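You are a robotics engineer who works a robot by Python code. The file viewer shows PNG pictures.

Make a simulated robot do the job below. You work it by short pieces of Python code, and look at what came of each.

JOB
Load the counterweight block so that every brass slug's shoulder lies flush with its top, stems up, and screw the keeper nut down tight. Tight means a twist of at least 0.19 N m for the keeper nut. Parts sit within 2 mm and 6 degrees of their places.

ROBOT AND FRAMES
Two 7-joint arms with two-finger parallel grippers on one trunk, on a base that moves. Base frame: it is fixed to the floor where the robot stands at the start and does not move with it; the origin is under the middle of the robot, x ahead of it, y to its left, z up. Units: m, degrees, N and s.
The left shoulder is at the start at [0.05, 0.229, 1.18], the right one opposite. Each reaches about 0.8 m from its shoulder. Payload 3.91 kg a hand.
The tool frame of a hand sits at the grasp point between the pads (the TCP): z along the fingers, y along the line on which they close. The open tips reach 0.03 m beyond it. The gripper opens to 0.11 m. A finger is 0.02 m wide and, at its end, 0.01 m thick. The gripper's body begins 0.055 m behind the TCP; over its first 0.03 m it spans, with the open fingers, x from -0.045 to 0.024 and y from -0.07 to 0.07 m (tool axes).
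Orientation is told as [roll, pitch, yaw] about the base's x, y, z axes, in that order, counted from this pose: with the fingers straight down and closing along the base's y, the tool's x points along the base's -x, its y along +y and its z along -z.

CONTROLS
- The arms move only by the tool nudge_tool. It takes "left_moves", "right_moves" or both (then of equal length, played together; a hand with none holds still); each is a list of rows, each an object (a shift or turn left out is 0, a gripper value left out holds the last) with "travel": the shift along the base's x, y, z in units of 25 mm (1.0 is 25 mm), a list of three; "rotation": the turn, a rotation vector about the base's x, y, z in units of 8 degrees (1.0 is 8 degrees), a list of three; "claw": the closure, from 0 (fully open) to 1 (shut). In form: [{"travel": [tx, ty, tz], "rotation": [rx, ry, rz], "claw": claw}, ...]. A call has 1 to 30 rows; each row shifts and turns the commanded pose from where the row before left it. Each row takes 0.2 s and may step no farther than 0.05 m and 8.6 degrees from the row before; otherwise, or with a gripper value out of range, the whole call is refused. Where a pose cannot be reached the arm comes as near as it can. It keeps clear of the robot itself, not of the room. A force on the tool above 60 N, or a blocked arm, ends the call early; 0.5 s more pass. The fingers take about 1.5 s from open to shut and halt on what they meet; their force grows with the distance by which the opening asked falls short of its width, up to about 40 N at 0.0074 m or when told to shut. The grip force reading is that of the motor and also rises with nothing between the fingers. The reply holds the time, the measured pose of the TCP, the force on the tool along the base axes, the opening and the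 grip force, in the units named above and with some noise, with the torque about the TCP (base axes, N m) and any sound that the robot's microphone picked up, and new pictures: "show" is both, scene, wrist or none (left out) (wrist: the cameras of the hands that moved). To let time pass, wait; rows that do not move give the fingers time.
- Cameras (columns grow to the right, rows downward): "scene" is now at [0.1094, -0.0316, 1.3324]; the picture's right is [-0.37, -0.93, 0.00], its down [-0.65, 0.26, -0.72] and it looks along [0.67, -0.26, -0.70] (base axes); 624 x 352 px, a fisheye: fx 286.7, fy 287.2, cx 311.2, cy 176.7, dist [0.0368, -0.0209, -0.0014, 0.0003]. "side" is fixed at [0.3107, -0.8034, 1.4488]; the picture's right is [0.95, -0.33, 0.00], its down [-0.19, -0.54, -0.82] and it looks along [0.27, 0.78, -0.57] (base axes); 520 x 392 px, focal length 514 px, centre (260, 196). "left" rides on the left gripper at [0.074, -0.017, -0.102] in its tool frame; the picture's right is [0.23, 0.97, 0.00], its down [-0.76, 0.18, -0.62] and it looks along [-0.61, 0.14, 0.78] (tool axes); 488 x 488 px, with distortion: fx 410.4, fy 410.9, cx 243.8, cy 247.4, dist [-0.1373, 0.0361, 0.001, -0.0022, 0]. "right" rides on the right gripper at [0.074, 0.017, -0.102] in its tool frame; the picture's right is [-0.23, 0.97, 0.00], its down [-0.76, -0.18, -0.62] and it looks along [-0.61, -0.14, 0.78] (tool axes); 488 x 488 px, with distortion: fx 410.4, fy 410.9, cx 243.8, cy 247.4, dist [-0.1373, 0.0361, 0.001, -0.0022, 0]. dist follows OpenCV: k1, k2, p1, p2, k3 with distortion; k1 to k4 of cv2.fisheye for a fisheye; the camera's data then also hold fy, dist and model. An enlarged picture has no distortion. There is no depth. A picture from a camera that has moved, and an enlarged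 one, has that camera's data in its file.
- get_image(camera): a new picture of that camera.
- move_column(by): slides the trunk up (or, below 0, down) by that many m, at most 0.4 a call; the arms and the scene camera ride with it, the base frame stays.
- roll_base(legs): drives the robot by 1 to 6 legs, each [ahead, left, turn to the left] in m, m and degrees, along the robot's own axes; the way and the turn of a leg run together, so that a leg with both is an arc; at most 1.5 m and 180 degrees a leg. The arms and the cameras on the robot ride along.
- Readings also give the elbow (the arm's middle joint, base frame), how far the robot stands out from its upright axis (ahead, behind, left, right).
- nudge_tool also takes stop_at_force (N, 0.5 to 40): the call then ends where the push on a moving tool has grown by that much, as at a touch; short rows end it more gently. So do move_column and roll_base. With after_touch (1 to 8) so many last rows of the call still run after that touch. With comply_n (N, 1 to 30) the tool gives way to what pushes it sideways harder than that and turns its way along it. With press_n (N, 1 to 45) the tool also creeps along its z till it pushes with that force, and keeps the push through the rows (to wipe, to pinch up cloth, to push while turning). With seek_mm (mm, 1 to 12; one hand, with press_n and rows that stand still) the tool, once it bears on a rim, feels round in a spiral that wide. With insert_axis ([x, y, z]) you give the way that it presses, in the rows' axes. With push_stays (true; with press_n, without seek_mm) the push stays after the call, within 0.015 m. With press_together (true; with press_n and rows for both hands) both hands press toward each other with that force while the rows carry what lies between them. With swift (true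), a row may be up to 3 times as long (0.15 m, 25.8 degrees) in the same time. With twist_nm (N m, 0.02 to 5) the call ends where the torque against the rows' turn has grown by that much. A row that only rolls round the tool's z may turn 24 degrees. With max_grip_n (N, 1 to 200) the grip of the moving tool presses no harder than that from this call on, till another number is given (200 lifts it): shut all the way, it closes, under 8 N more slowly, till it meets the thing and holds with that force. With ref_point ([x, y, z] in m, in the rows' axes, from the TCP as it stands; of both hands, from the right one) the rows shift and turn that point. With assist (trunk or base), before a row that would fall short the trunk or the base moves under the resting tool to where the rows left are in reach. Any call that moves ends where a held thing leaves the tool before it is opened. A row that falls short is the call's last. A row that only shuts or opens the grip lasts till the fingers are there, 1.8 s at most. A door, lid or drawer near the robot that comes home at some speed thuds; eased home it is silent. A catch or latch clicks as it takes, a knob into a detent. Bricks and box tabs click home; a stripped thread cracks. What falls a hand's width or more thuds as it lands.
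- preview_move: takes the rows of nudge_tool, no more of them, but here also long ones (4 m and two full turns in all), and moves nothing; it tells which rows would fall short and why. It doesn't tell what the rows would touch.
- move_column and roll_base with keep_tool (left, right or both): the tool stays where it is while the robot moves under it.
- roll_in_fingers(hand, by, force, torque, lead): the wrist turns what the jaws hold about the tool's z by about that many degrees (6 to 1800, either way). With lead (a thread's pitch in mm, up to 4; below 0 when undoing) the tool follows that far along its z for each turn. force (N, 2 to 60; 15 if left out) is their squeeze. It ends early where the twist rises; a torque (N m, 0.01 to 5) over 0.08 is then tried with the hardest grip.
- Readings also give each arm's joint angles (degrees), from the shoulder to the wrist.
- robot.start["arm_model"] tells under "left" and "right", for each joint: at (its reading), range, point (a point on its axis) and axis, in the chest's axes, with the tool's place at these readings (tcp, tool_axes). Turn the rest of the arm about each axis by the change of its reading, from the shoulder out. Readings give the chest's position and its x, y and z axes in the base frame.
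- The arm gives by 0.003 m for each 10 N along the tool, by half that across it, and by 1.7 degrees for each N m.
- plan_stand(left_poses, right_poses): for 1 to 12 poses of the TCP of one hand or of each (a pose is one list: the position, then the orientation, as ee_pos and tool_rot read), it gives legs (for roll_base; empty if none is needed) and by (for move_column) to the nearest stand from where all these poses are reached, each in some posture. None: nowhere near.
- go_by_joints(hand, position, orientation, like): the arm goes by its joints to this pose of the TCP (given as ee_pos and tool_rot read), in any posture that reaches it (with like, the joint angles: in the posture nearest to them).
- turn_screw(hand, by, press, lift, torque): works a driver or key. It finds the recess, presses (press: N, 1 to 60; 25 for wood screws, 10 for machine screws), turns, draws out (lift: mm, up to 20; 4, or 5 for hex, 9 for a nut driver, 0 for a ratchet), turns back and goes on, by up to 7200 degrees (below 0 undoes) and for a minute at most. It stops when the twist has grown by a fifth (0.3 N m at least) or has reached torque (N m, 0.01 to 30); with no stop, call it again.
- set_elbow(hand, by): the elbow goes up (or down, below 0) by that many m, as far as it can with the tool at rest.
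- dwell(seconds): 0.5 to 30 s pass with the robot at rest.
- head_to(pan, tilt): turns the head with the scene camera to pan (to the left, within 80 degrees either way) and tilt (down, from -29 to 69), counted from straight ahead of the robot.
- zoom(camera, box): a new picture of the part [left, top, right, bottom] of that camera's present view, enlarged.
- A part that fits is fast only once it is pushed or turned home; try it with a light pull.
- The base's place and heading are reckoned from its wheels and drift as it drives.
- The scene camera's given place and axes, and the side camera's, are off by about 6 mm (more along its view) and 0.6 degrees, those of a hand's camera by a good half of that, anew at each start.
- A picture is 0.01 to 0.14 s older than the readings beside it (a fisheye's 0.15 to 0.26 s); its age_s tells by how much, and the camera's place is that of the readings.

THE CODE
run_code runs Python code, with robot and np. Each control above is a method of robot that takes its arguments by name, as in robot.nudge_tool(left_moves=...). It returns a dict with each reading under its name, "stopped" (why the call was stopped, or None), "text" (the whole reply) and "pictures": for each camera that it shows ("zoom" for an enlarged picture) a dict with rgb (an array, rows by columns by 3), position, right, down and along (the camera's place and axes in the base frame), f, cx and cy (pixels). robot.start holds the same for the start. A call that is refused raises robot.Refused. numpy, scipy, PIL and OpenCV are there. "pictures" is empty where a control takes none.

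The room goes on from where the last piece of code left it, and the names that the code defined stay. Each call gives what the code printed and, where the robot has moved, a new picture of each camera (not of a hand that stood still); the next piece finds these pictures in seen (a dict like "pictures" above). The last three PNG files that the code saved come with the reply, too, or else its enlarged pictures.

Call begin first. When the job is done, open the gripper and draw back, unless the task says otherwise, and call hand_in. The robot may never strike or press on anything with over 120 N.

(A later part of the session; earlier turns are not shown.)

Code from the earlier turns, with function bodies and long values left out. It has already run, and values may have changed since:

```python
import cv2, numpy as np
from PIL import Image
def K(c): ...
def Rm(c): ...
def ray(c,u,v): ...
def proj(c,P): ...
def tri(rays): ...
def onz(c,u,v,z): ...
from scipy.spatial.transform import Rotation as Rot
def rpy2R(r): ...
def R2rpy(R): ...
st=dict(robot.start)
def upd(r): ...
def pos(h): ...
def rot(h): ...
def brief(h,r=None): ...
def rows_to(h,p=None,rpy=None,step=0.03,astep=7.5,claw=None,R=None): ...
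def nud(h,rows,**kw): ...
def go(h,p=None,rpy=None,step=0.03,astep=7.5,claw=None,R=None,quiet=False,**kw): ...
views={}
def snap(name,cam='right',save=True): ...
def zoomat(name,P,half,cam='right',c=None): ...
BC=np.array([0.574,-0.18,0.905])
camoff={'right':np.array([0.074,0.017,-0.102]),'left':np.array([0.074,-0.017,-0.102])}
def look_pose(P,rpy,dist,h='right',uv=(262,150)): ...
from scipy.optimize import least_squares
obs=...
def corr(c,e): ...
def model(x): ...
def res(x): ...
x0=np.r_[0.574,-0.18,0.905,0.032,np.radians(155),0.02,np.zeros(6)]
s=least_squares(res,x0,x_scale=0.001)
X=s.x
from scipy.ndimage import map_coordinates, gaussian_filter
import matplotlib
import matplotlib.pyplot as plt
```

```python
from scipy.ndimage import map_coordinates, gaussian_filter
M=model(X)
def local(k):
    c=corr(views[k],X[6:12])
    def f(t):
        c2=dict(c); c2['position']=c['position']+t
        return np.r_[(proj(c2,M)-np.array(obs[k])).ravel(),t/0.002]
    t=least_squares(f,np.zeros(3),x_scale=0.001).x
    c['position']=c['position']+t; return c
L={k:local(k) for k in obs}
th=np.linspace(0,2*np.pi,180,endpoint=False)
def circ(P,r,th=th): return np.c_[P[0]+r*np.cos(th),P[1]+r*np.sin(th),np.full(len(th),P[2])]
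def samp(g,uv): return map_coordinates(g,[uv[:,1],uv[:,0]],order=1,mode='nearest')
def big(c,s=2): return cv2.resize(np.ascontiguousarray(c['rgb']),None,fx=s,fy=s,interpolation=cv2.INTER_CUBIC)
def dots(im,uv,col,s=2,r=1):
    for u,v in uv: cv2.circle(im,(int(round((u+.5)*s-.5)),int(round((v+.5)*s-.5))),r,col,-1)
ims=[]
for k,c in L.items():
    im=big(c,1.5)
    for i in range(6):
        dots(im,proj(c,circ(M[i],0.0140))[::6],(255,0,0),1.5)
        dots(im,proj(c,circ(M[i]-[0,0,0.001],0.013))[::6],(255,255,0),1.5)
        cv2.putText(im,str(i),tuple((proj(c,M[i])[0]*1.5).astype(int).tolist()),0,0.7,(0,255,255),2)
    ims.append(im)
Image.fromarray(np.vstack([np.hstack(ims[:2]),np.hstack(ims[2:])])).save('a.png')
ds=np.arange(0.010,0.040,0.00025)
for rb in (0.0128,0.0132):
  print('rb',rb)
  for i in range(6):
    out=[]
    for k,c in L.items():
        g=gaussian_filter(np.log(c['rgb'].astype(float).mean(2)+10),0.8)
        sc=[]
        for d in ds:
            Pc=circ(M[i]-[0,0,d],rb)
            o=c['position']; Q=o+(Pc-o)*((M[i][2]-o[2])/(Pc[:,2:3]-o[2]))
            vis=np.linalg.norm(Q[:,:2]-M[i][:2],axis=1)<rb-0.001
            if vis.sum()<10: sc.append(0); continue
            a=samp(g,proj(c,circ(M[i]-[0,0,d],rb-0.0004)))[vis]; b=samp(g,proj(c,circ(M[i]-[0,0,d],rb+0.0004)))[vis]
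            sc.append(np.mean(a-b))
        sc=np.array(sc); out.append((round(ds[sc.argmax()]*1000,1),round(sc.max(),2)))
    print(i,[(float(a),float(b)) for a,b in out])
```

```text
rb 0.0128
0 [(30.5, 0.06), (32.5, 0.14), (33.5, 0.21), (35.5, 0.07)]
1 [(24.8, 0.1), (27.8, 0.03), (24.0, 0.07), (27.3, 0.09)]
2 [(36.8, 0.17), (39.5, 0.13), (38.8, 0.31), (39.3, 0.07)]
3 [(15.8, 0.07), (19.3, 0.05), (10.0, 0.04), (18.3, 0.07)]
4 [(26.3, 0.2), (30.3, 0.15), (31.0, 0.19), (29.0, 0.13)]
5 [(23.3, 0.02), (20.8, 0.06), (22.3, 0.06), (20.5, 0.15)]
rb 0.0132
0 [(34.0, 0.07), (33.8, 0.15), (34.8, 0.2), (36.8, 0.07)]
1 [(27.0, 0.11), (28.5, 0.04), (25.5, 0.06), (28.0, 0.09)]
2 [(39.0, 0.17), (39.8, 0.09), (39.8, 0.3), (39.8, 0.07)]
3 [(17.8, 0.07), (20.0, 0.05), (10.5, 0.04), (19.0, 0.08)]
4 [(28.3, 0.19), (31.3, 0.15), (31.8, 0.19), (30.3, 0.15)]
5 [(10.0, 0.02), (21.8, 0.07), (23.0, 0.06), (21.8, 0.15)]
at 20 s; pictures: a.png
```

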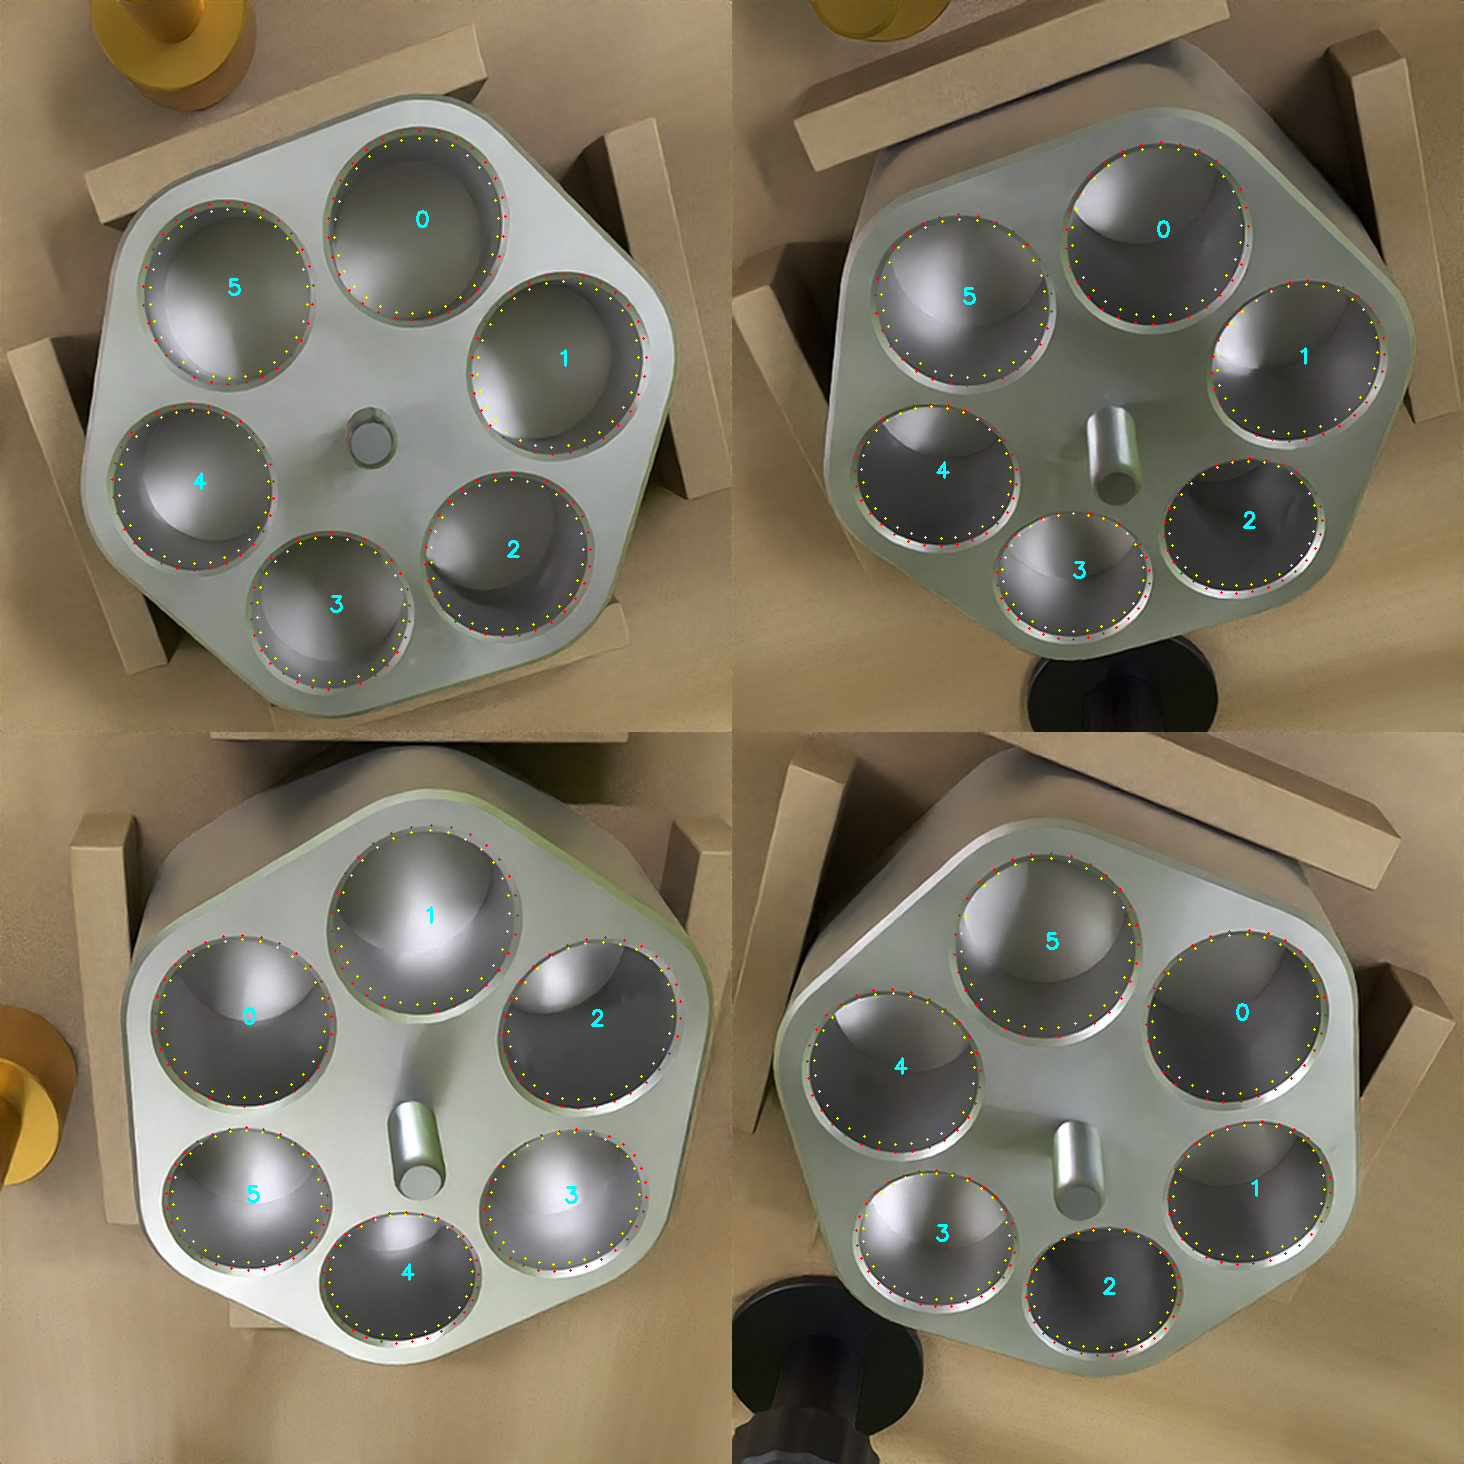

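```python
CC=np.array([0.58,-0.385,0.895])
for nm,rp in [('c1',[0,-10,20]),('c2',[0,0,-75]),('c3',[0,-10,-20])]:
    p=look_pose(CC,rp,0.25,uv=(255,185)); print(p)
    r=go('right',p,rp)
    c=snap(nm); z=zoomat(nm+'z',CC,115,c=c)
```

```text
[ 0.5138 -0.4045  0.9988]
right t 22.5 p [0.5149, -0.404, 0.9987] r [-0.2, -9.6, 19.9] F [-0.6, -0.7, -0.2] T [0.01, -0.04, -0.03] w 0.1098 g 0.1 stop None
[ 0.5713 -0.3358  1.0091]
right t 25.4 p [0.5712, -0.3383, 1.01] r [-0.4, -0.3, -74.9] F [-0.2, 0.6, 0.8] T [-0.02, 0.01, 0.02] w 0.1098 g 0.1 stop None
[ 0.5168 -0.3574  0.9988]
right t 27.4 p [0.5162, -0.3565, 0.9986] r [0.1, -10.4, -19.9] F [1.0, 0.5, 0.7] T [0.0, 0.0, 0.01] w 0.1098 g 0.1 stop None
at 27 s; pictures: scene, right, side, 050_zoom.png, 053_zoom.png, 056_zoom.png
```

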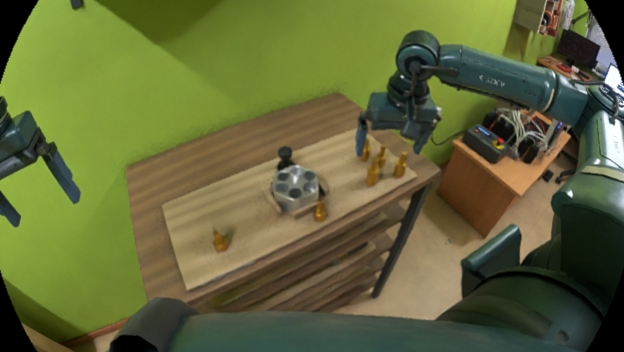

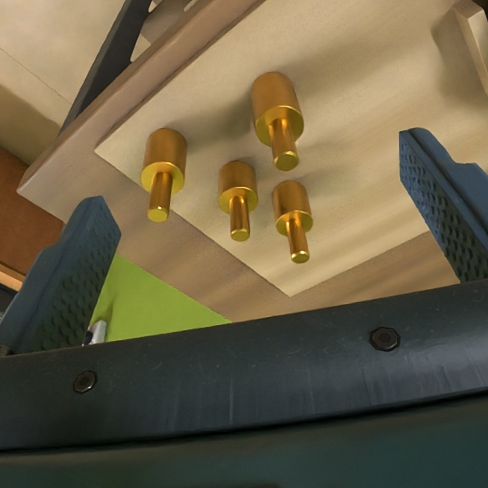

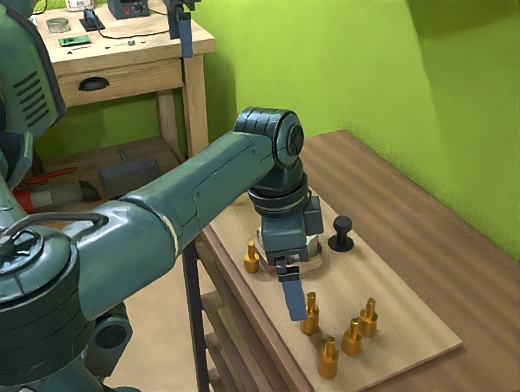

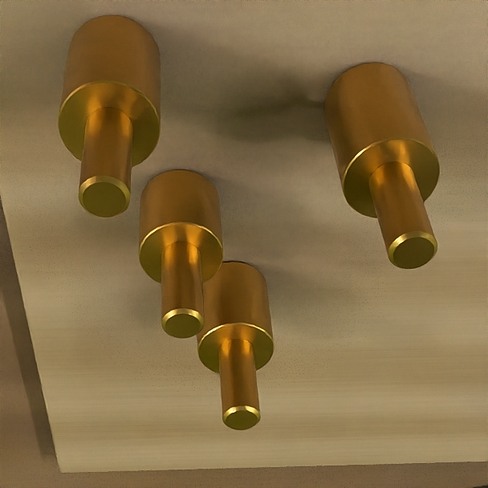

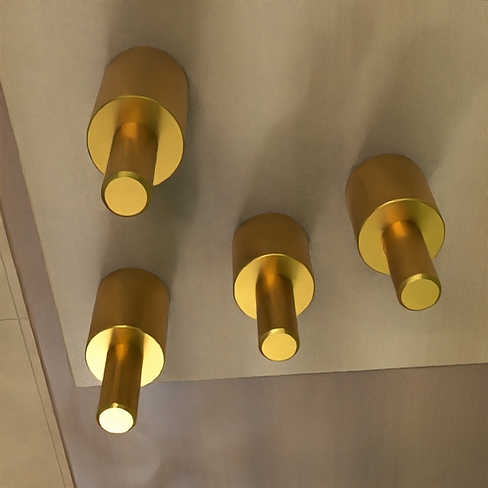

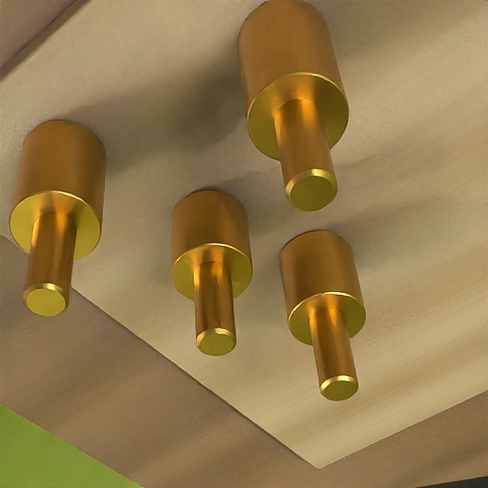

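```python
AA=np.array([0.527,-0.001,0.89]); BB=np.array([0.511,-0.198,0.89]); NN=np.array([0.672,-0.195,0.89])
for nm,P,rp in [('B1',BB,[0,0,0]),('B2',BB,[0,0,-80]),('A2',AA,[0,0,-80]),('A1',AA,[0,0,0]),('N1',NN,[0,0,-10]),('N2',NN,[0,0,-80])]:
    p=look_pose(P,rp,0.24,uv=(255,215)); print(p)
    r=go('right',p,rp)
    c=snap(nm); z=zoomat(nm+'z',P,65,c=c)
ks=['B1z','B2z','A1z','A2z','N1z','N2z']
Image.fromarray(np.vstack([np.hstack([views[k]['rgb'] for k in ks[0::2]]),np.hstack([views[k]['rgb'] for k in ks[1::2]])])).save('a.png')
```

```text
[ 0.4519 -0.1912  0.9863]
right t 29.1 p [0.4522, -0.1906, 0.9842] r [0.2, 0.5, -0.2] F [-0.7, 0.2, 0.1] T [-0.02, 0.0, 0.0] w 0.1098 g 0.0 stop None
[ 0.5074 -0.1386  0.9863]
right t 31.8 p [0.5071, -0.1408, 0.9876] r [0.4, -0.1, -79.7] F [0.9, 0.3, -0.1] T [-0.03, -0.01, -0.01] w 0.1098 g 0.1 stop None
[0.5234 0.0584 0.9863]
right t 33.7 p [0.5209, 0.0603, 0.9873] r [-0.4, -0.2, -79.8] F [-0.4, -1.2, -0.5] T [0.02, -0.01, -0.01] w 0.1098 g 0.1 stop None
[0.4679 0.0058 0.9863]
right t 36.2 p [0.47, 0.0046, 0.986] r [0.2, 0.3, 0.0] F [0.3, -0.4, -0.1] T [-0.01, 0.02, 0.0] w 0.1098 g 0.0 stop None
[ 0.615  -0.1781  0.9863]
right t 38.2 p [0.6157, -0.1802, 0.9843] r [0.0, 0.1, -10.0] F [0.1, 0.3, -0.2] T [0.0, -0.01, 0.0] w 0.1098 g 0.1 stop None
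[ 0.6684 -0.1356  0.9863]
right t 40.7 p [0.6677, -0.1331, 0.9874] r [-0.4, -0.6, -80.6] F [0.0, 0.3, 0.0] T [0.0, -0.01, -0.01] w 0.1098 g 0.0 stop None
at 41 s; pictures: scene, right, side, a.png
```

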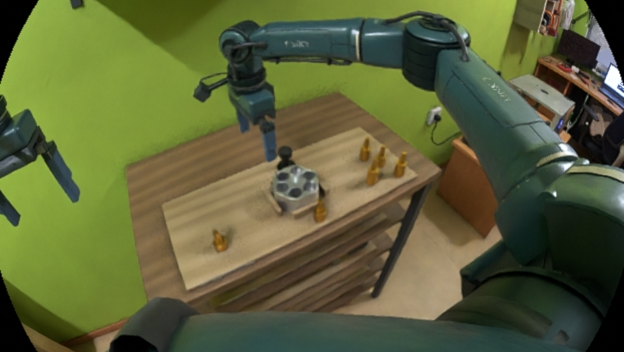

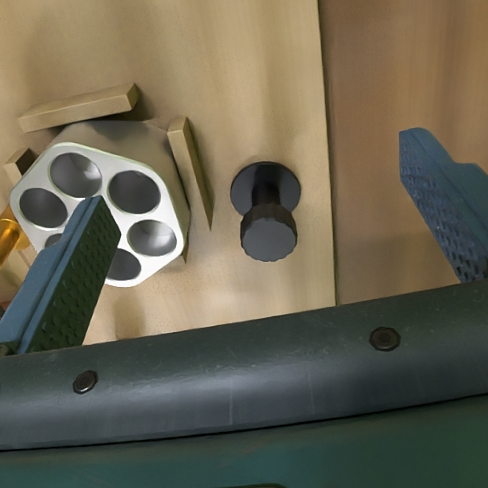

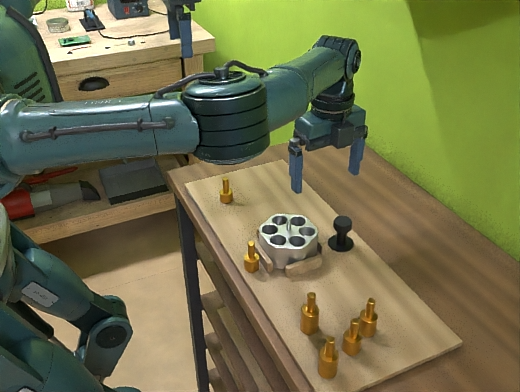

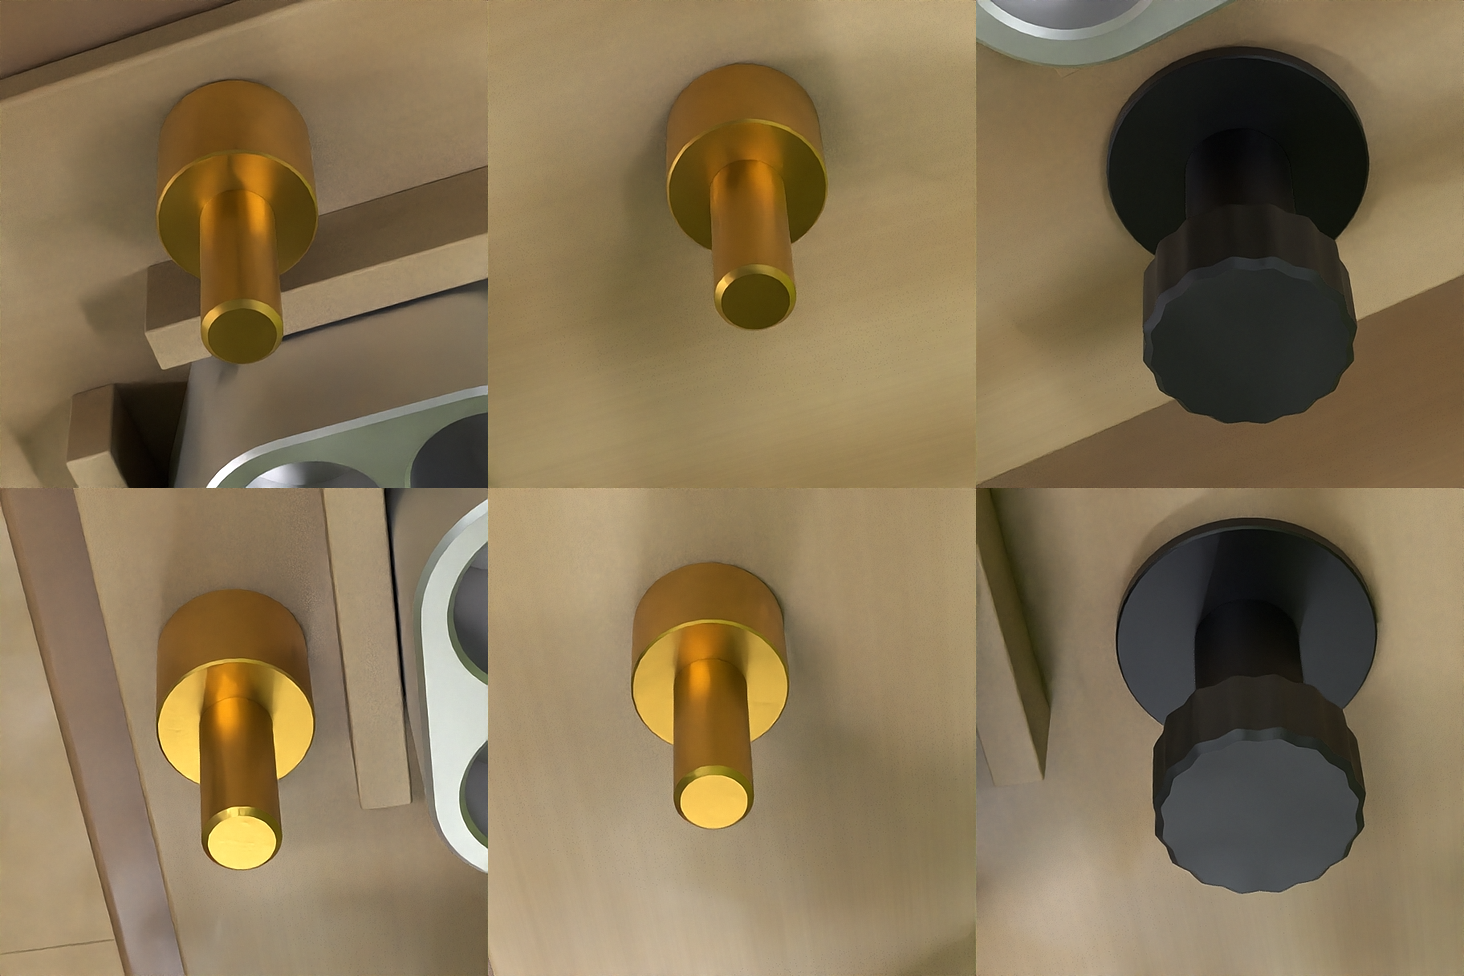

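```python
so={'c1z':{'D':[(104,198),(110,122),15],'C':[(413,252),(391,178),62],'E':[(182,325),(181,253),170],'F':[(241,419),(235,349),262]},
'c2z':{'C':[(126,196),(135,141),47],'D':[(116,420),(125,359),268],'E':[(279,346),(273,288),213],'F':[(420,294),(401,237),154]},
'c3z':{'C':[(312,193),(297,116),-2],'D':[(46,301),(56,226),120],'E':[(216,344),(212,272),190],'F':[(340,390),(326,320),231]},
'B1z':{'B':[(242,335),(238,216),80]},'B2z':{'B':[(242,354),(236,236),102]},
'A1z':{'A':[(267,301),(259,186),63]},'A2z':{'A':[(226,313),(222,198),74]}}
wid={('B1z','B'):162,('B2z','B'):158,('A1z','A'):161,('A2z','A'):158,('c1z','D'):102,('c2z','C'):97}
nob={'N1z':(1249-976,344),'N2z':(1259-976,815-488)}
names='ABCDEF'; allv=list(obs)+list(so)+list(nob)
def unpack(x):
    return x[:6],x[6:12],x[12:30].reshape(6,3),x[30:33],x[33:36],x[36:].reshape(-1,3)
def res2(x):
    b,e,sl,(z0,Rb,sL),N,T=unpack(x); out=[]
    for k,t in zip(allv,T):
        c=corr(views[k],e); c['position']=c['position']+t
        if k in obs: out.append((proj(c,model(b))-np.array(obs[k])).ravel())
        elif k in nob: out.append(proj(c,N)[0]-nob[k])
        else:
            for n,(a,s_,vb) in so[k].items():
                px,py,l=sl[names.index(n)]
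                out.append((proj(c,[[px,py,z0+l+sL],[px,py,z0+l]])-np.array([a,s_])).ravel())
                out.append([proj(c,circ([px,py,z0+0.0006],Rb))[:,1].min()-vb])
                if (k,n) in wid: out.append([np.ptp(proj(c,circ([px,py,z0+l],Rb))[:,0])-wid[k,n]])
    return np.concatenate(out+[e[:3]/0.004,e[3:]/0.006,T.ravel()/0.0007])
x0=np.r_[X,[0.527,0,0.019,0.511,-0.198,0.023,0.55,-0.345,0.039,0.545,-0.42,0.035,0.59,-0.4,0.027,0.627,-0.376,0.031],0.862,0.013,0.03,0.672,-0.195,0.915,np.zeros(3*len(allv))]
s=least_squares(res2,x0,x_scale=0.001); b,E,sl,g,NT,T=unpack(s.x)
print(b,E,g,NT,sep='\n'); print(dict(zip(names,sl))); print(T*1000); print(np.sqrt(np.mean(s.fun**2)))
print(np.sqrt(np.diag(np.linalg.inv(s.jac.T@s.jac)))[:36]*1000)
print(model(b))
```

```text
[ 0.5812 -0.1809  0.9037  0.031   2.7271  0.021 ]
[-0.002  -0.0006  0.0026  0.0001 -0.002  -0.0024]
[0.861  0.0127 0.0308]
[ 0.6758 -0.1943  0.9108]
{'A': array([0.5227, 0.0015, 0.0182]), 'B': array([ 0.5088, -0.2   ,  0.0217]), 'C': array([ 0.5482, -0.351 ,  0.0381]), 'D': array([ 0.5422, -0.4253,  0.034 ]), 'E': array([ 0.5889, -0.4028,  0.0258]), 'F': array([ 0.6246, -0.3813,  0.0298])}
[[ 0.1994  0.0913  0.2828]
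 [-0.8912 -0.416  -0.5792]
 [ 0.2111 -0.1691 -0.0337]
 [ 0.4808  0.4938  0.3301]
 [-0.5264  0.2497 -0.0646]
 [-0.4227  0.1656  0.0251]
 [ 0.9491 -0.4153  0.5231]
 [-0.3913 -0.4048 -0.3959]
 [ 0.3913  0.4048  0.0544]
 [-0.0955  0.3261 -0.1151]
 [ 0.0955 -0.3261 -0.0271]
 [ 0.1863 -0.2447  0.1989]
 [-0.1863  0.2447 -0.1989]]
0.6021656272934867
[0.5564 0.4643 2.0751 0.5282 5.4102 0.4719 0.8308 1.4396 3.4131 3.07
 3.7301 4.1755 0.5995 0.6061 0.3889 0.6043 0.6191 0.4207 0.7416 0.6563
 0.5795 0.7975 0.7505 0.5084 0.6126 0.5729 0.4185 0.7955 0.5796 0.4548
 2.0165 0.1686 0.428  0.7316 0.8058 2.3914]
[[ 0.5528 -0.1685  0.9037]
 [ 0.5778 -0.1501  0.9037]
 [ 0.6062 -0.1626  0.9037]
 [ 0.6095 -0.1934  0.9037]
 [ 0.5845 -0.2117  0.9037]
 [ 0.5562 -0.1993  0.9037]
 [ 0.5812 -0.1809  0.9247]]
at 41 s; pictures: none, as the robot has not moved
```

```python
SL=dict(zip(names,sl)); Z0=g[0]; H=model(b); ZT=b[2]; STEM=0.0305; RB=0.0126
def dwell(t=0.5): return upd(robot.dwell(seconds=t))
def fine(h,p,rpy,tol=0.0004,n=3,**kw):
    r=go(h,p,rpy,quiet=True,**kw)
    if r['stopped']: return r
    for i in range(n):
        dwell(0.5)
        e=np.linalg.norm(pos(h)-p); a=np.linalg.norm(Rot.from_matrix(rpy2R(rpy)@rot(h).T).as_rotvec(degrees=True))
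        if e<tol and a<0.25: break
        r=go(h,p,rpy,quiet=True)
    brief(h); return r
r=go('right',[0.62,-0.25,1.0],[0,0,-40],claw=0.7)
x,y,l=SL['E']
r=fine('right',np.array([x,y,Z0+l+STEM+0.03+0.02]),[0,0,6])
for i in range(3):
    dwell(0.5); brief('right')
c=snap('h'); z=zoomat('hz',[x,y,Z0+l+0.015],70,c=c)
def draw_slug(im,c,P,l,s=2,ax=None):
    # P: bottom centre
    for hh,rr,col in ((0.0005,RB,(255,0,0)),(l-0.0005,RB,(0,255,255)),(l+STEM,0.005,(0,0,255))):
        dots(im,proj(c,circ(np.array(P)+[0,0,hh],rr))[::5],col,s)
im=big(z); draw_slug(im,corr(z,E),[x,y,Z0],l); Image.fromarray(im).save('a.png')
```

```text
right t 42.3 p [0.62, -0.2485, 0.9984] r [0.2, 0.1, -39.3] F [-0.4, 0.4, -0.1] T [0.0, 0.02, 0.0] w 0.033 g 0.0 stop None
right t 47.1 p [0.589, -0.4033, 0.9669] r [-0.2, 0.0, 6.0] F [0.3, -0.5, -0.5] T [-0.02, -0.02, 0.0] w 0.033 g 0.0 stop None
right t 47.6 p [0.589, -0.4033, 0.9671] r [-0.2, -0.1, 6.0] F [0.0, -0.3, 0.0] T [0.03, 0.0, -0.01] w 0.033 g 0.1 stop None
right t 48.1 p [0.589, -0.4033, 0.9671] r [-0.2, -0.1, 6.0] F [-0.5, -0.2, -0.3] T [0.04, 0.03, -0.02] w 0.033 g 0.0 stop None
right t 48.6 p [0.589, -0.4033, 0.9671] r [-0.2, -0.1, 6.0] F [0.1, -0.1, 0.0] T [0.02, -0.03, 0.04] w 0.033 g 0.1 stop None
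at 49 s; pictures: scene, right, side, a.png
```

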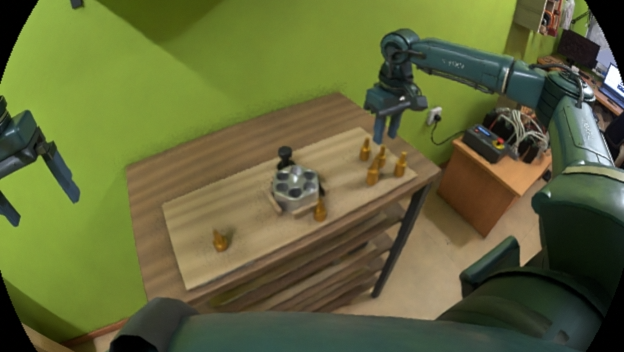

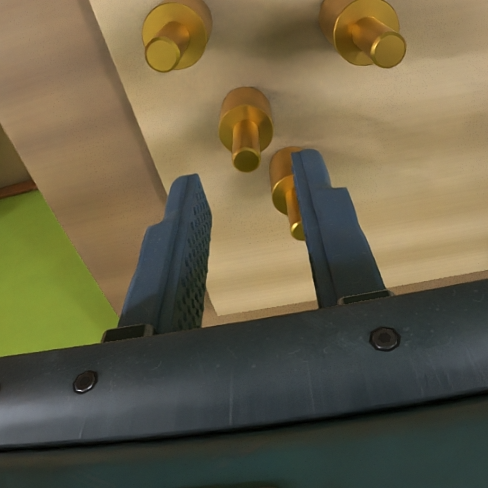

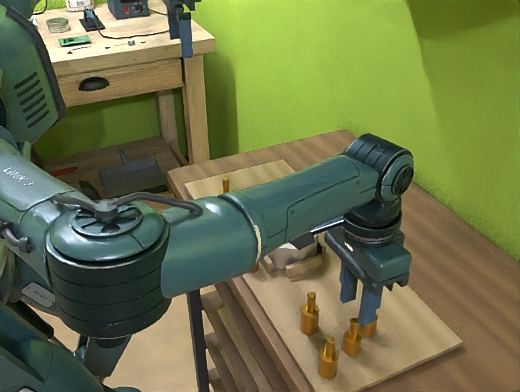

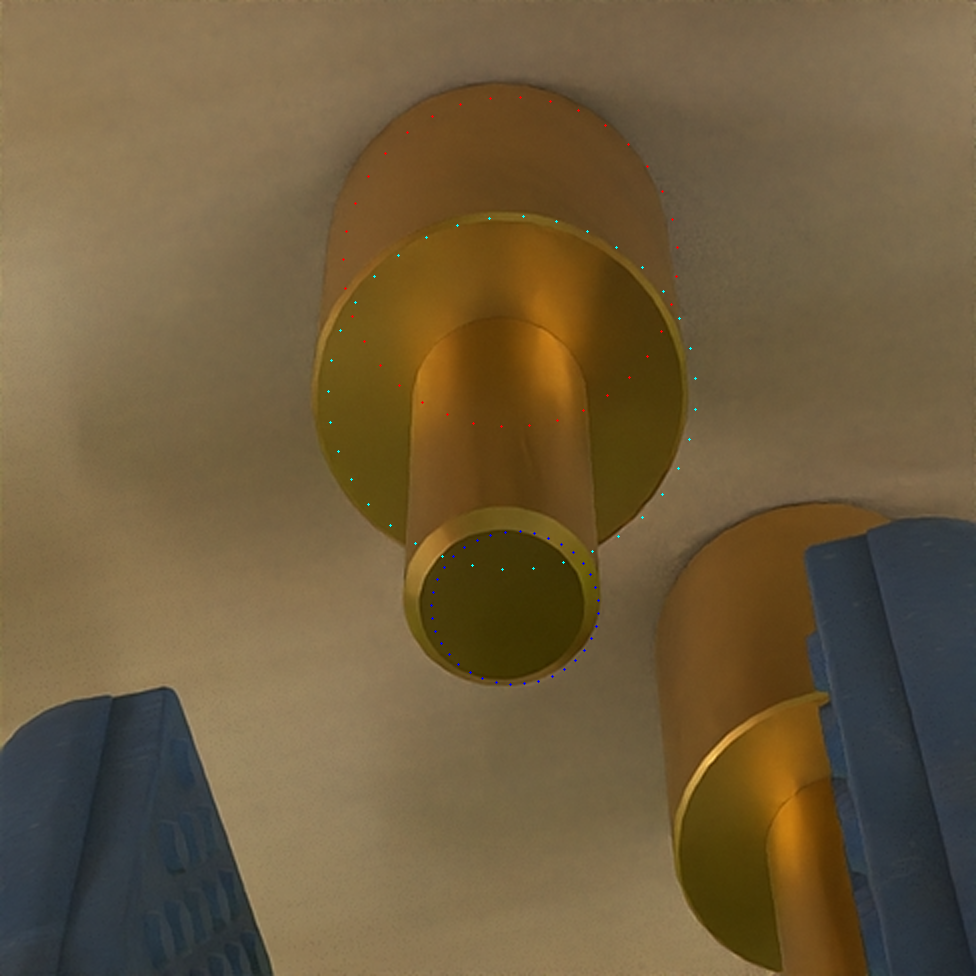

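```python
p=np.array([0.5888,-0.4036,Z0+l+0.036])
r=go('right',p,[0,0,6],step=0.01,stop_at_force=5)
dwell(0.5); brief('right')
r=nud('right',[{'claw':1.0}],max_grip_n=25); brief('right')
dwell(1.0); brief('right')
c=snap('h'); z=zoomat('hz',[x,y,Z0+l+0.005],80,c=c)
im=big(z); draw_slug(im,corr(z,E),[p[0],p[1],Z0],l); Image.fromarray(im).save('a.png')
```

```text
right t 50.9 p [0.5878, -0.4025, 0.9229] r [-0.2, -0.1, 6.0] F [0.2, 0.7, -0.1] T [0.01, -0.04, -0.01] w 0.033 g 0.0 stop None
right t 51.4 p [0.5875, -0.4024, 0.9224] r [-0.2, -0.1, 6.0] F [0.2, -0.2, -0.1] T [-0.01, 0.0, 0.02] w 0.033 g 0.1 stop None
right t 52.8 p [0.5878, -0.4026, 0.9225] r [-0.1, 0.2, 6.1] F [0.2, 0.2, -0.1] T [0.01, -0.02, 0.01] w 0.0114 g 25.6 stop None
right t 53.8 p [0.5878, -0.4026, 0.9225] r [-0.1, 0.2, 6.1] F [0.3, -0.1, 0.2] T [-0.01, 0.0, 0.01] w 0.0114 g 25.3 stop None
at 54 s; pictures: scene, right, side, a.png
```

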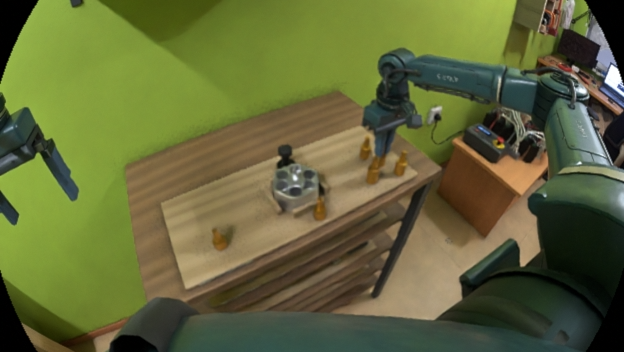

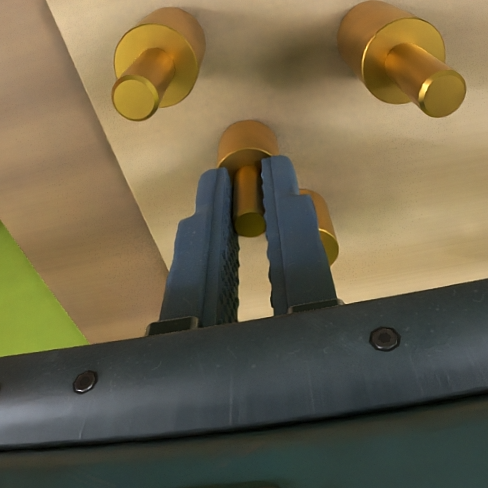

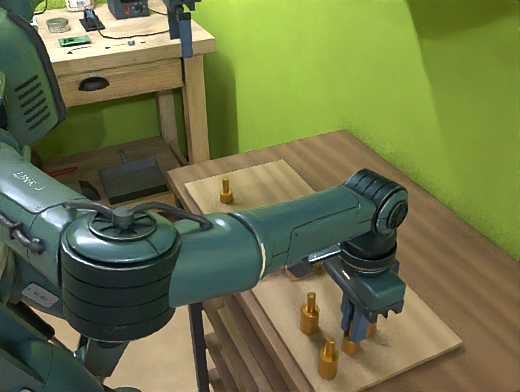

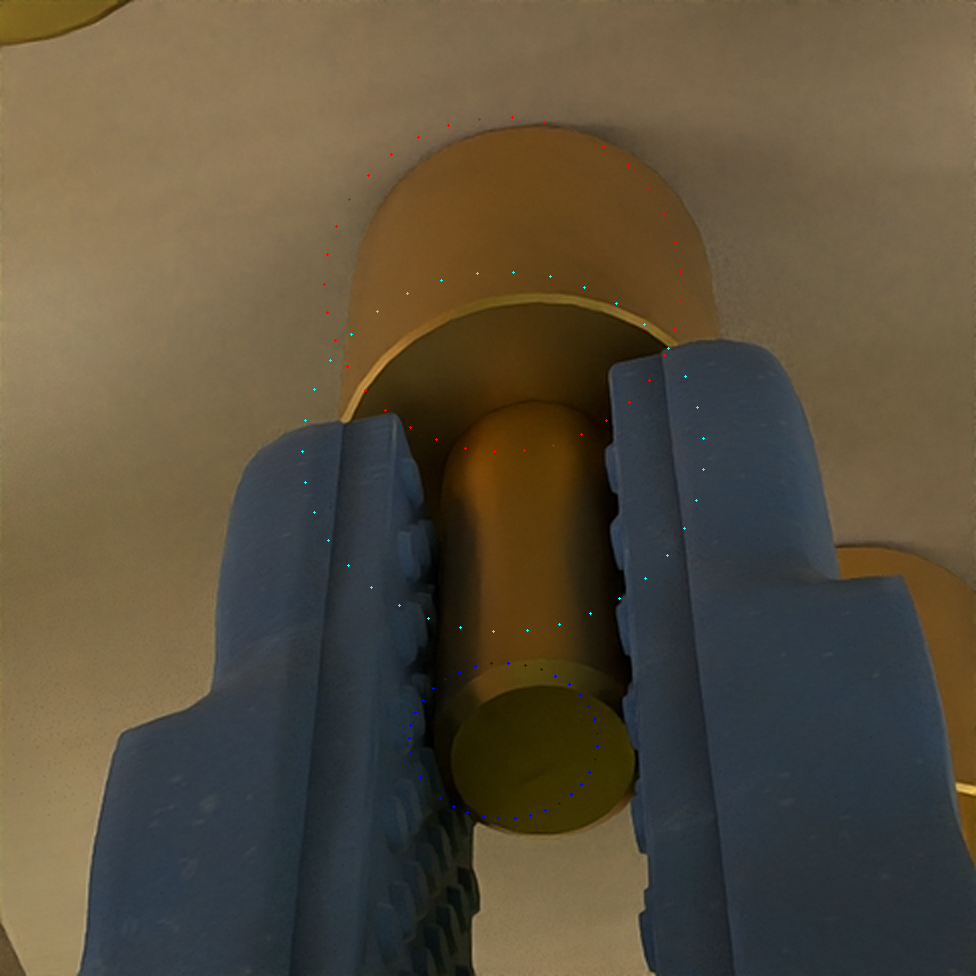

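```python
def lab(c,sg=0.8):
    im=np.log(c['rgb'].astype(float)+12)
    return np.stack([gaussian_filter(im[...,i],sg) for i in range(3)],-1)
def edgefit(c,curves,x0,ws=(14,6,3),prior=None,show=None):
    G=lab(c); x=np.array(x0,float)
    for w in ws:
        cs=[proj(c,P) for P in curves(x)]; T=[];N=[];Wt=[]
        for uv in cs:
            t=np.gradient(uv,axis=0); n=np.c_[t[:,1],-t[:,0]]; n/=np.linalg.norm(n,axis=1)[:,None]
            o=np.arange(-w,w+.01,0.25)
            S_=uv[:,None]+n[:,None]*o[None,:,None]
            v=np.stack([samp(G[...,i],S_.reshape(-1,2)).reshape(len(uv),-1) for i in range(3)],-1)
            gm=np.linalg.norm(np.gradient(v,axis=1),axis=2)*np.exp(-0.3*(o/w)**2)
            j=gm.argmax(1); T.append(S_[np.arange(len(uv)),j]); N.append(n); Wt.append(np.minimum(gm.max(1)/0.01,1))
        T=np.vstack(T);N=np.vstack(N);Wt=np.concatenate(Wt)
        def f(x):
            r=((proj(c,np.vstack(curves(x)))-T)*N).sum(1)*Wt
            return r if prior is None else np.r_[r,prior(x)]
        s=least_squares(f,x,x_scale=0.001,loss='soft_l1',f_scale=0.7); x=s.x
    if show is not None:
        dots(show,proj(c,np.vstack(curves(x)))[::2],(255,0,0))
    return x,float(np.median(np.abs(s.fun)))
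def arc(a0,half,n=30): return np.radians(a0+np.linspace(-half,half,n))
def fit_slug(z,P0,l,show=None,ws=(20,8,3)):
    c=corr(z,E); d=c['position']-P0; a=np.degrees(np.arctan2(d[1],d[0]))
    def cv(x):
        P=np.array([x[0],x[1],P0[2]])
        return [circ(P+[0,0,0.0008],x[2],arc(a,70)),circ(P+[0,0,l-0.0004],x[2],arc(a,45)),circ(P+[0,0,l+STEM],0.005,arc(a,130))]
    return edgefit(c,cv,[P0[0],P0[1],RB],ws=ws,prior=lambda x:[(x[2]-RB)/0.0001],show=show)
im=big(z); xs,q=fit_slug(z,np.array([0.5895,-0.4015,Z0]),l,im); print(xs,q)
off=rot('right').T@(np.array([xs[0],xs[1],Z0])-pos('right')); print('slug bottom in tool',off)
Image.fromarray(im).save('a.png')
zpick=pos('right')[2]
r=go('right',pos('right')+[0,0,0.085],None,step=0.015)
tgt=H[1]+[0,0,0.008]-rpy2R([0,0,6])@off
r=go('right',[tgt[0],tgt[1],pos('right')[2]],[0,0,6],step=0.025)
r=fine('right',tgt,[0,0,6],step=0.012)
c=snap('h'); z=zoomat('hz',H[1]+[0,-0.01,0.01],110,c=c)
im=big(z); cc=corr(z,E)
draw_slug(im,cc,pos('right')+rot('right')@off,l)
for i in range(6): dots(im,proj(cc,circ(H[i],0.014))[::5],(0,255,0))
Image.fromarray(im).save('b.png')
```

```text
[ 0.5905 -0.4016  0.0125] 1.2963788738002031
slug bottom in tool [-0.003   0.0008  0.0615]
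right t 55.3 p [0.5882, -0.4017, 1.0079] r [0.0, 0.2, 6.1] F [0.2, 0.8, -2.4] T [0.02, 0.0, -0.03] w 0.0114 g 25.5 stop None
right t 57.9 p [0.5748, -0.1517, 1.0099] r [0.3, -0.1, 6.1] F [0.4, 0.1, -1.3] T [-0.01, -0.01, 0.0] w 0.0114 g 25.7 stop None
right t 62.1 p [0.5733, -0.1514, 0.9722] r [-0.1, -0.4, 6.1] F [-0.4, 0.5, -1.7] T [0.02, 0.04, 0.01] w 0.0114 g 25.7 stop None
at 62 s; pictures: scene, right, side, a.png, b.png
```

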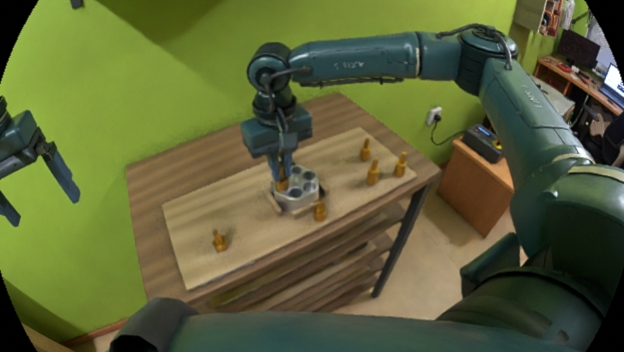

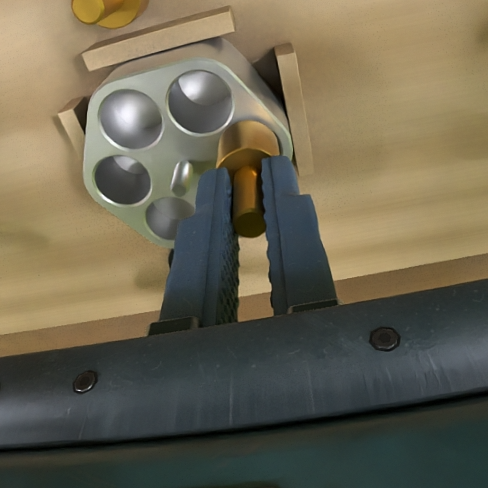

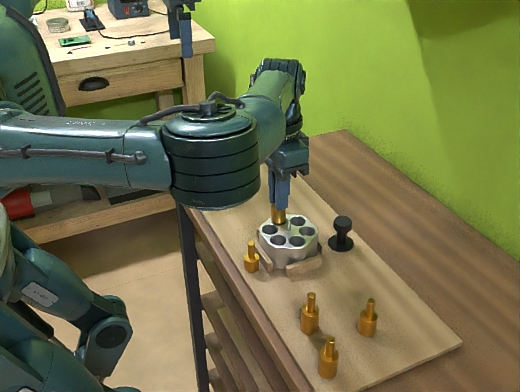

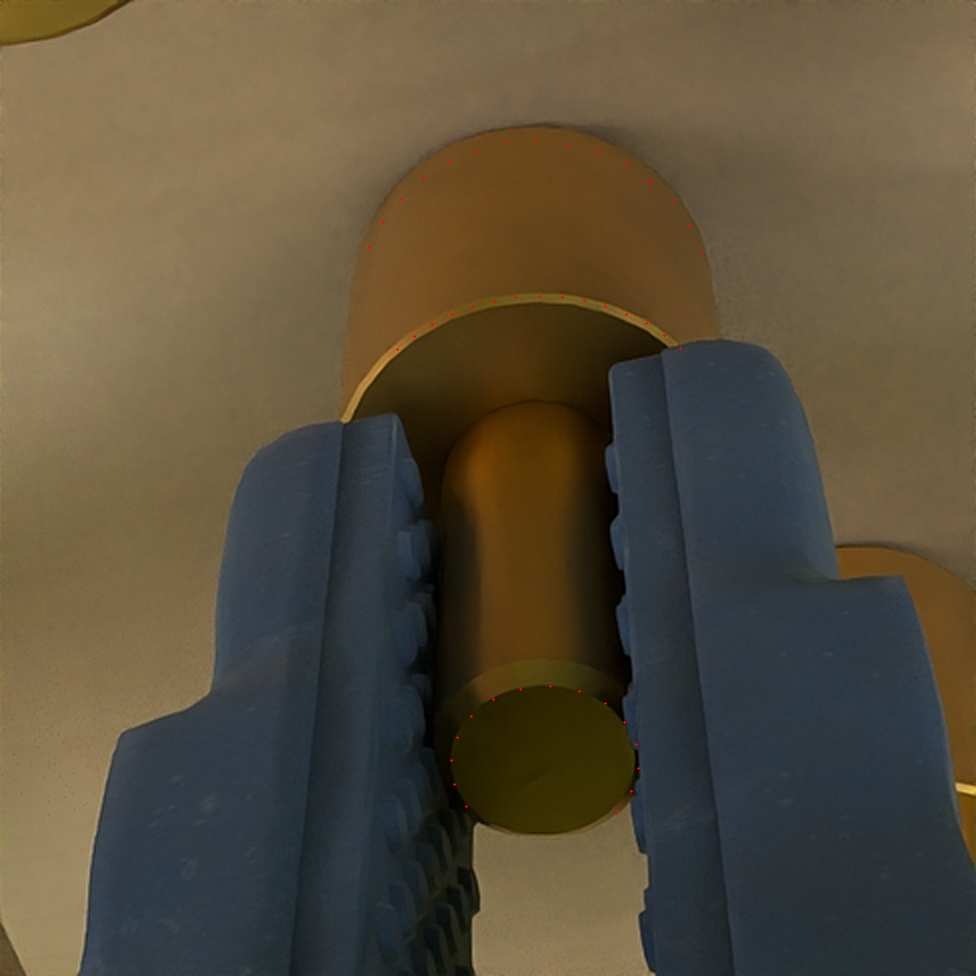

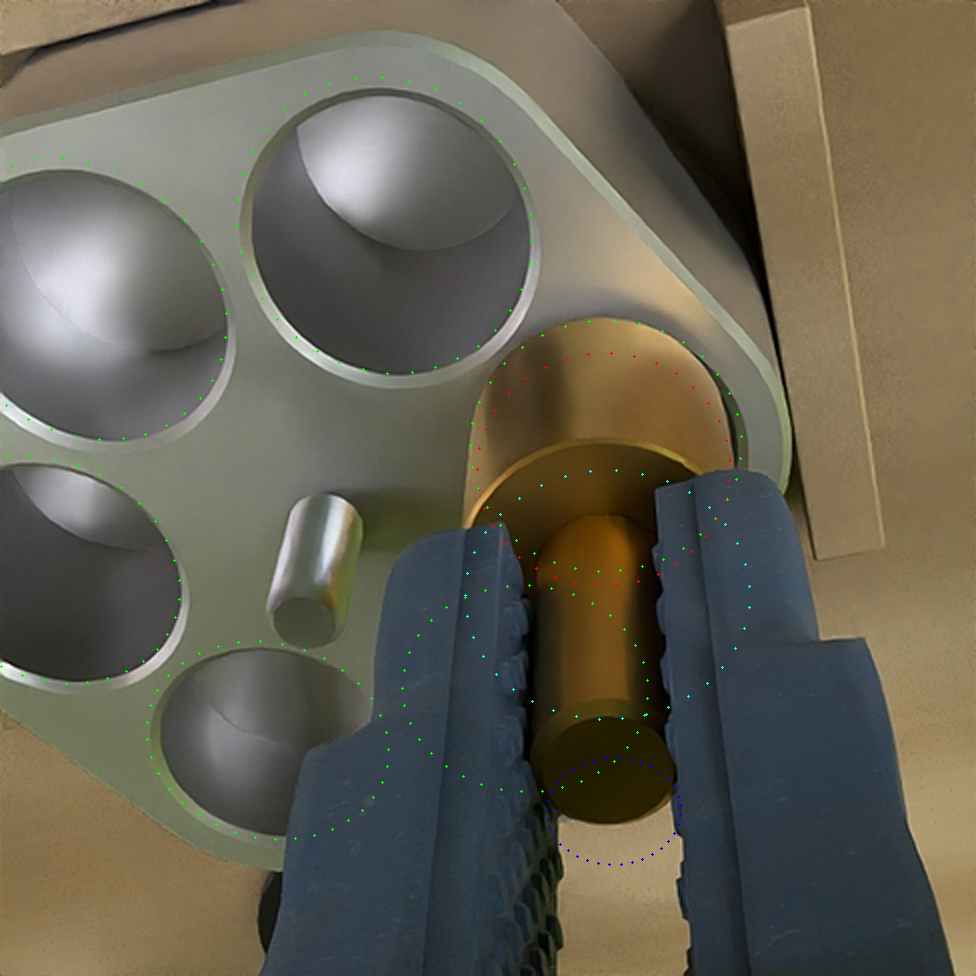

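```python
print('cam in tool (zoom)',rot('right').T@(z['position']-pos('right')), 'raw',rot('right').T@(c['position']-pos('right')))
print(Rm(z)@rot('right'))
r=robot.get_image(camera='right'); print(r.keys()); print(r['text'])
for i in range(4):
    dwell(0.5); brief('right'); print(st['chest position'],st['right_elbow'],st['robot x, y, heading'])
    c=snap('h'); print(c['position'],rot('right').T@(c['position']-pos('right')),c['along'])
```

```text
cam in tool (zoom) [ 0.0739  0.018  -0.1018] raw [ 0.0739  0.018  -0.1018]
[[-0.2265  0.9739 -0.0002]
 [-0.7629 -0.1775 -0.6218]
 [-0.6056 -0.1407  0.7832]]
dict_keys(['stopped', 'text', 'taken', 'pictures'])
taken
right t 62.6 p [0.5734, -0.1514, 0.9717] r [-0.1, -0.4, 6.1] F [0.1, 0.4, -0.9] T [-0.01, -0.03, -0.02] w 0.0114 g 26.0 stop None
[0.1, 0.0002, 1.18] [0.4096, -0.3991, 1.2035] [0.1017, -0.0001, -0.1]
[ 0.4974 -0.1413  1.073 ] [ 0.0738  0.0179 -0.1018] [ 0.6222 -0.0765 -0.7791]
right t 63.1 p [0.5734, -0.1513, 0.9717] r [-0.1, -0.4, 6.1] F [-0.1, 0.8, -1.2] T [0.0, -0.01, -0.02] w 0.0114 g 25.6 stop None
[0.1, 0.0002, 1.18] [0.4096, -0.3991, 1.2035] [0.1017, -0.0001, -0.1]
[ 0.4974 -0.1412  1.073 ] [ 0.0738  0.0179 -0.1018] [ 0.6221 -0.0764 -0.7792]
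right t 63.6 p [0.5734, -0.1513, 0.9718] r [-0.1, -0.4, 6.1] F [1.1, 0.2, 0.0] T [0.02, 0.0, 0.01] w 0.0114 g 25.6 stop None
[0.1, 0.0002, 1.18] [0.4096, -0.3991, 1.2035] [0.1017, -0.0001, -0.1]
[ 0.4974 -0.1412  1.073 ] [ 0.0738  0.0179 -0.1017] [ 0.6222 -0.0763 -0.7791]
right t 64.1 p [0.5734, -0.1513, 0.9718] r [-0.1, -0.4, 6.1] F [-0.5, -0.2, -0.9] T [-0.01, 0.0, 0.0] w 0.0114 g 25.6 stop None
[0.1, 0.0002, 1.18] [0.4096, -0.3991, 1.2035] [0.1017, -0.0001, -0.1]
[ 0.4974 -0.1412  1.073 ] [ 0.0738  0.0179 -0.1017] [ 0.6222 -0.0764 -0.7791]
at 64 s; pictures: scene, side
```

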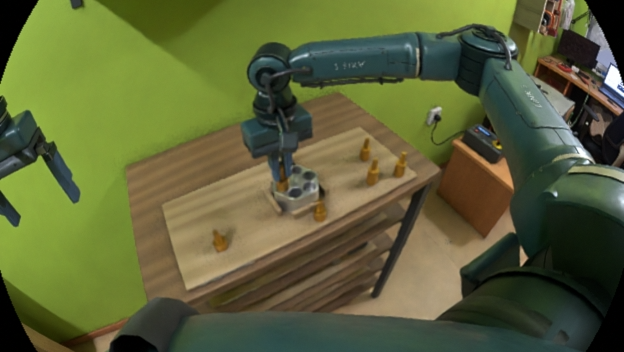

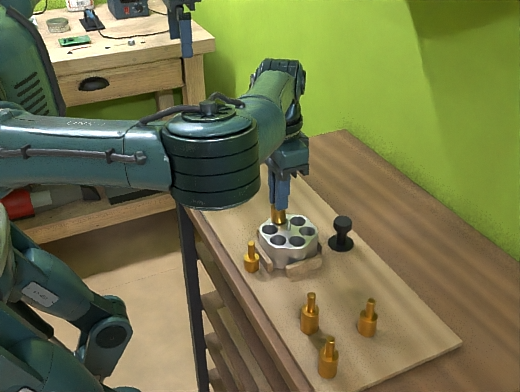

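```python
import os
print(sorted(os.listdir('.'))[-20:])
print({a:b for a,b in z.items() if a!='rgb'})
for (u,v) in [(604/2,768/2),(500/2,523/2)]:
    o,d=ray(z,u,v); print(proj(c,o+d*0.15))
P=pos('right')+rot('right')@off
print(P,l,proj(corr(c,E),P+[0,0,l+STEM]),proj(c,P+[0,0,l+STEM]))
fs=sorted(f for f in os.listdir('.') if 'zoom' in f)[-3:]
for f in fs: print(f,Image.open(f).info if f.endswith('png') else open(f).read())
```

```text
['.link', '.mark', '.new', '.shown', 'a.png', 'b.png', 'now.json', 'pics', 'printed.txt']
{'position': array([ 0.4972, -0.1413,  1.0735]), 'right': array([0.1217, 0.9925, 0.0001]), 'down': array([ 0.773 , -0.0948,  0.6274]), 'along': array([ 0.6227, -0.0763, -0.7787]), 'f': 872.1, 'cx': 290.0, 'cy': 432.4, 'age_s': 0.032}
[[249.181  225.2493]]
[[224.6856 167.8004]]
[ 0.5767 -0.1502  0.9103] 0.025776964037220264 [[251.5734 235.0645]] [[246.0101 233.4838]]
at 64 s; pictures: none, as the robot has not moved
```

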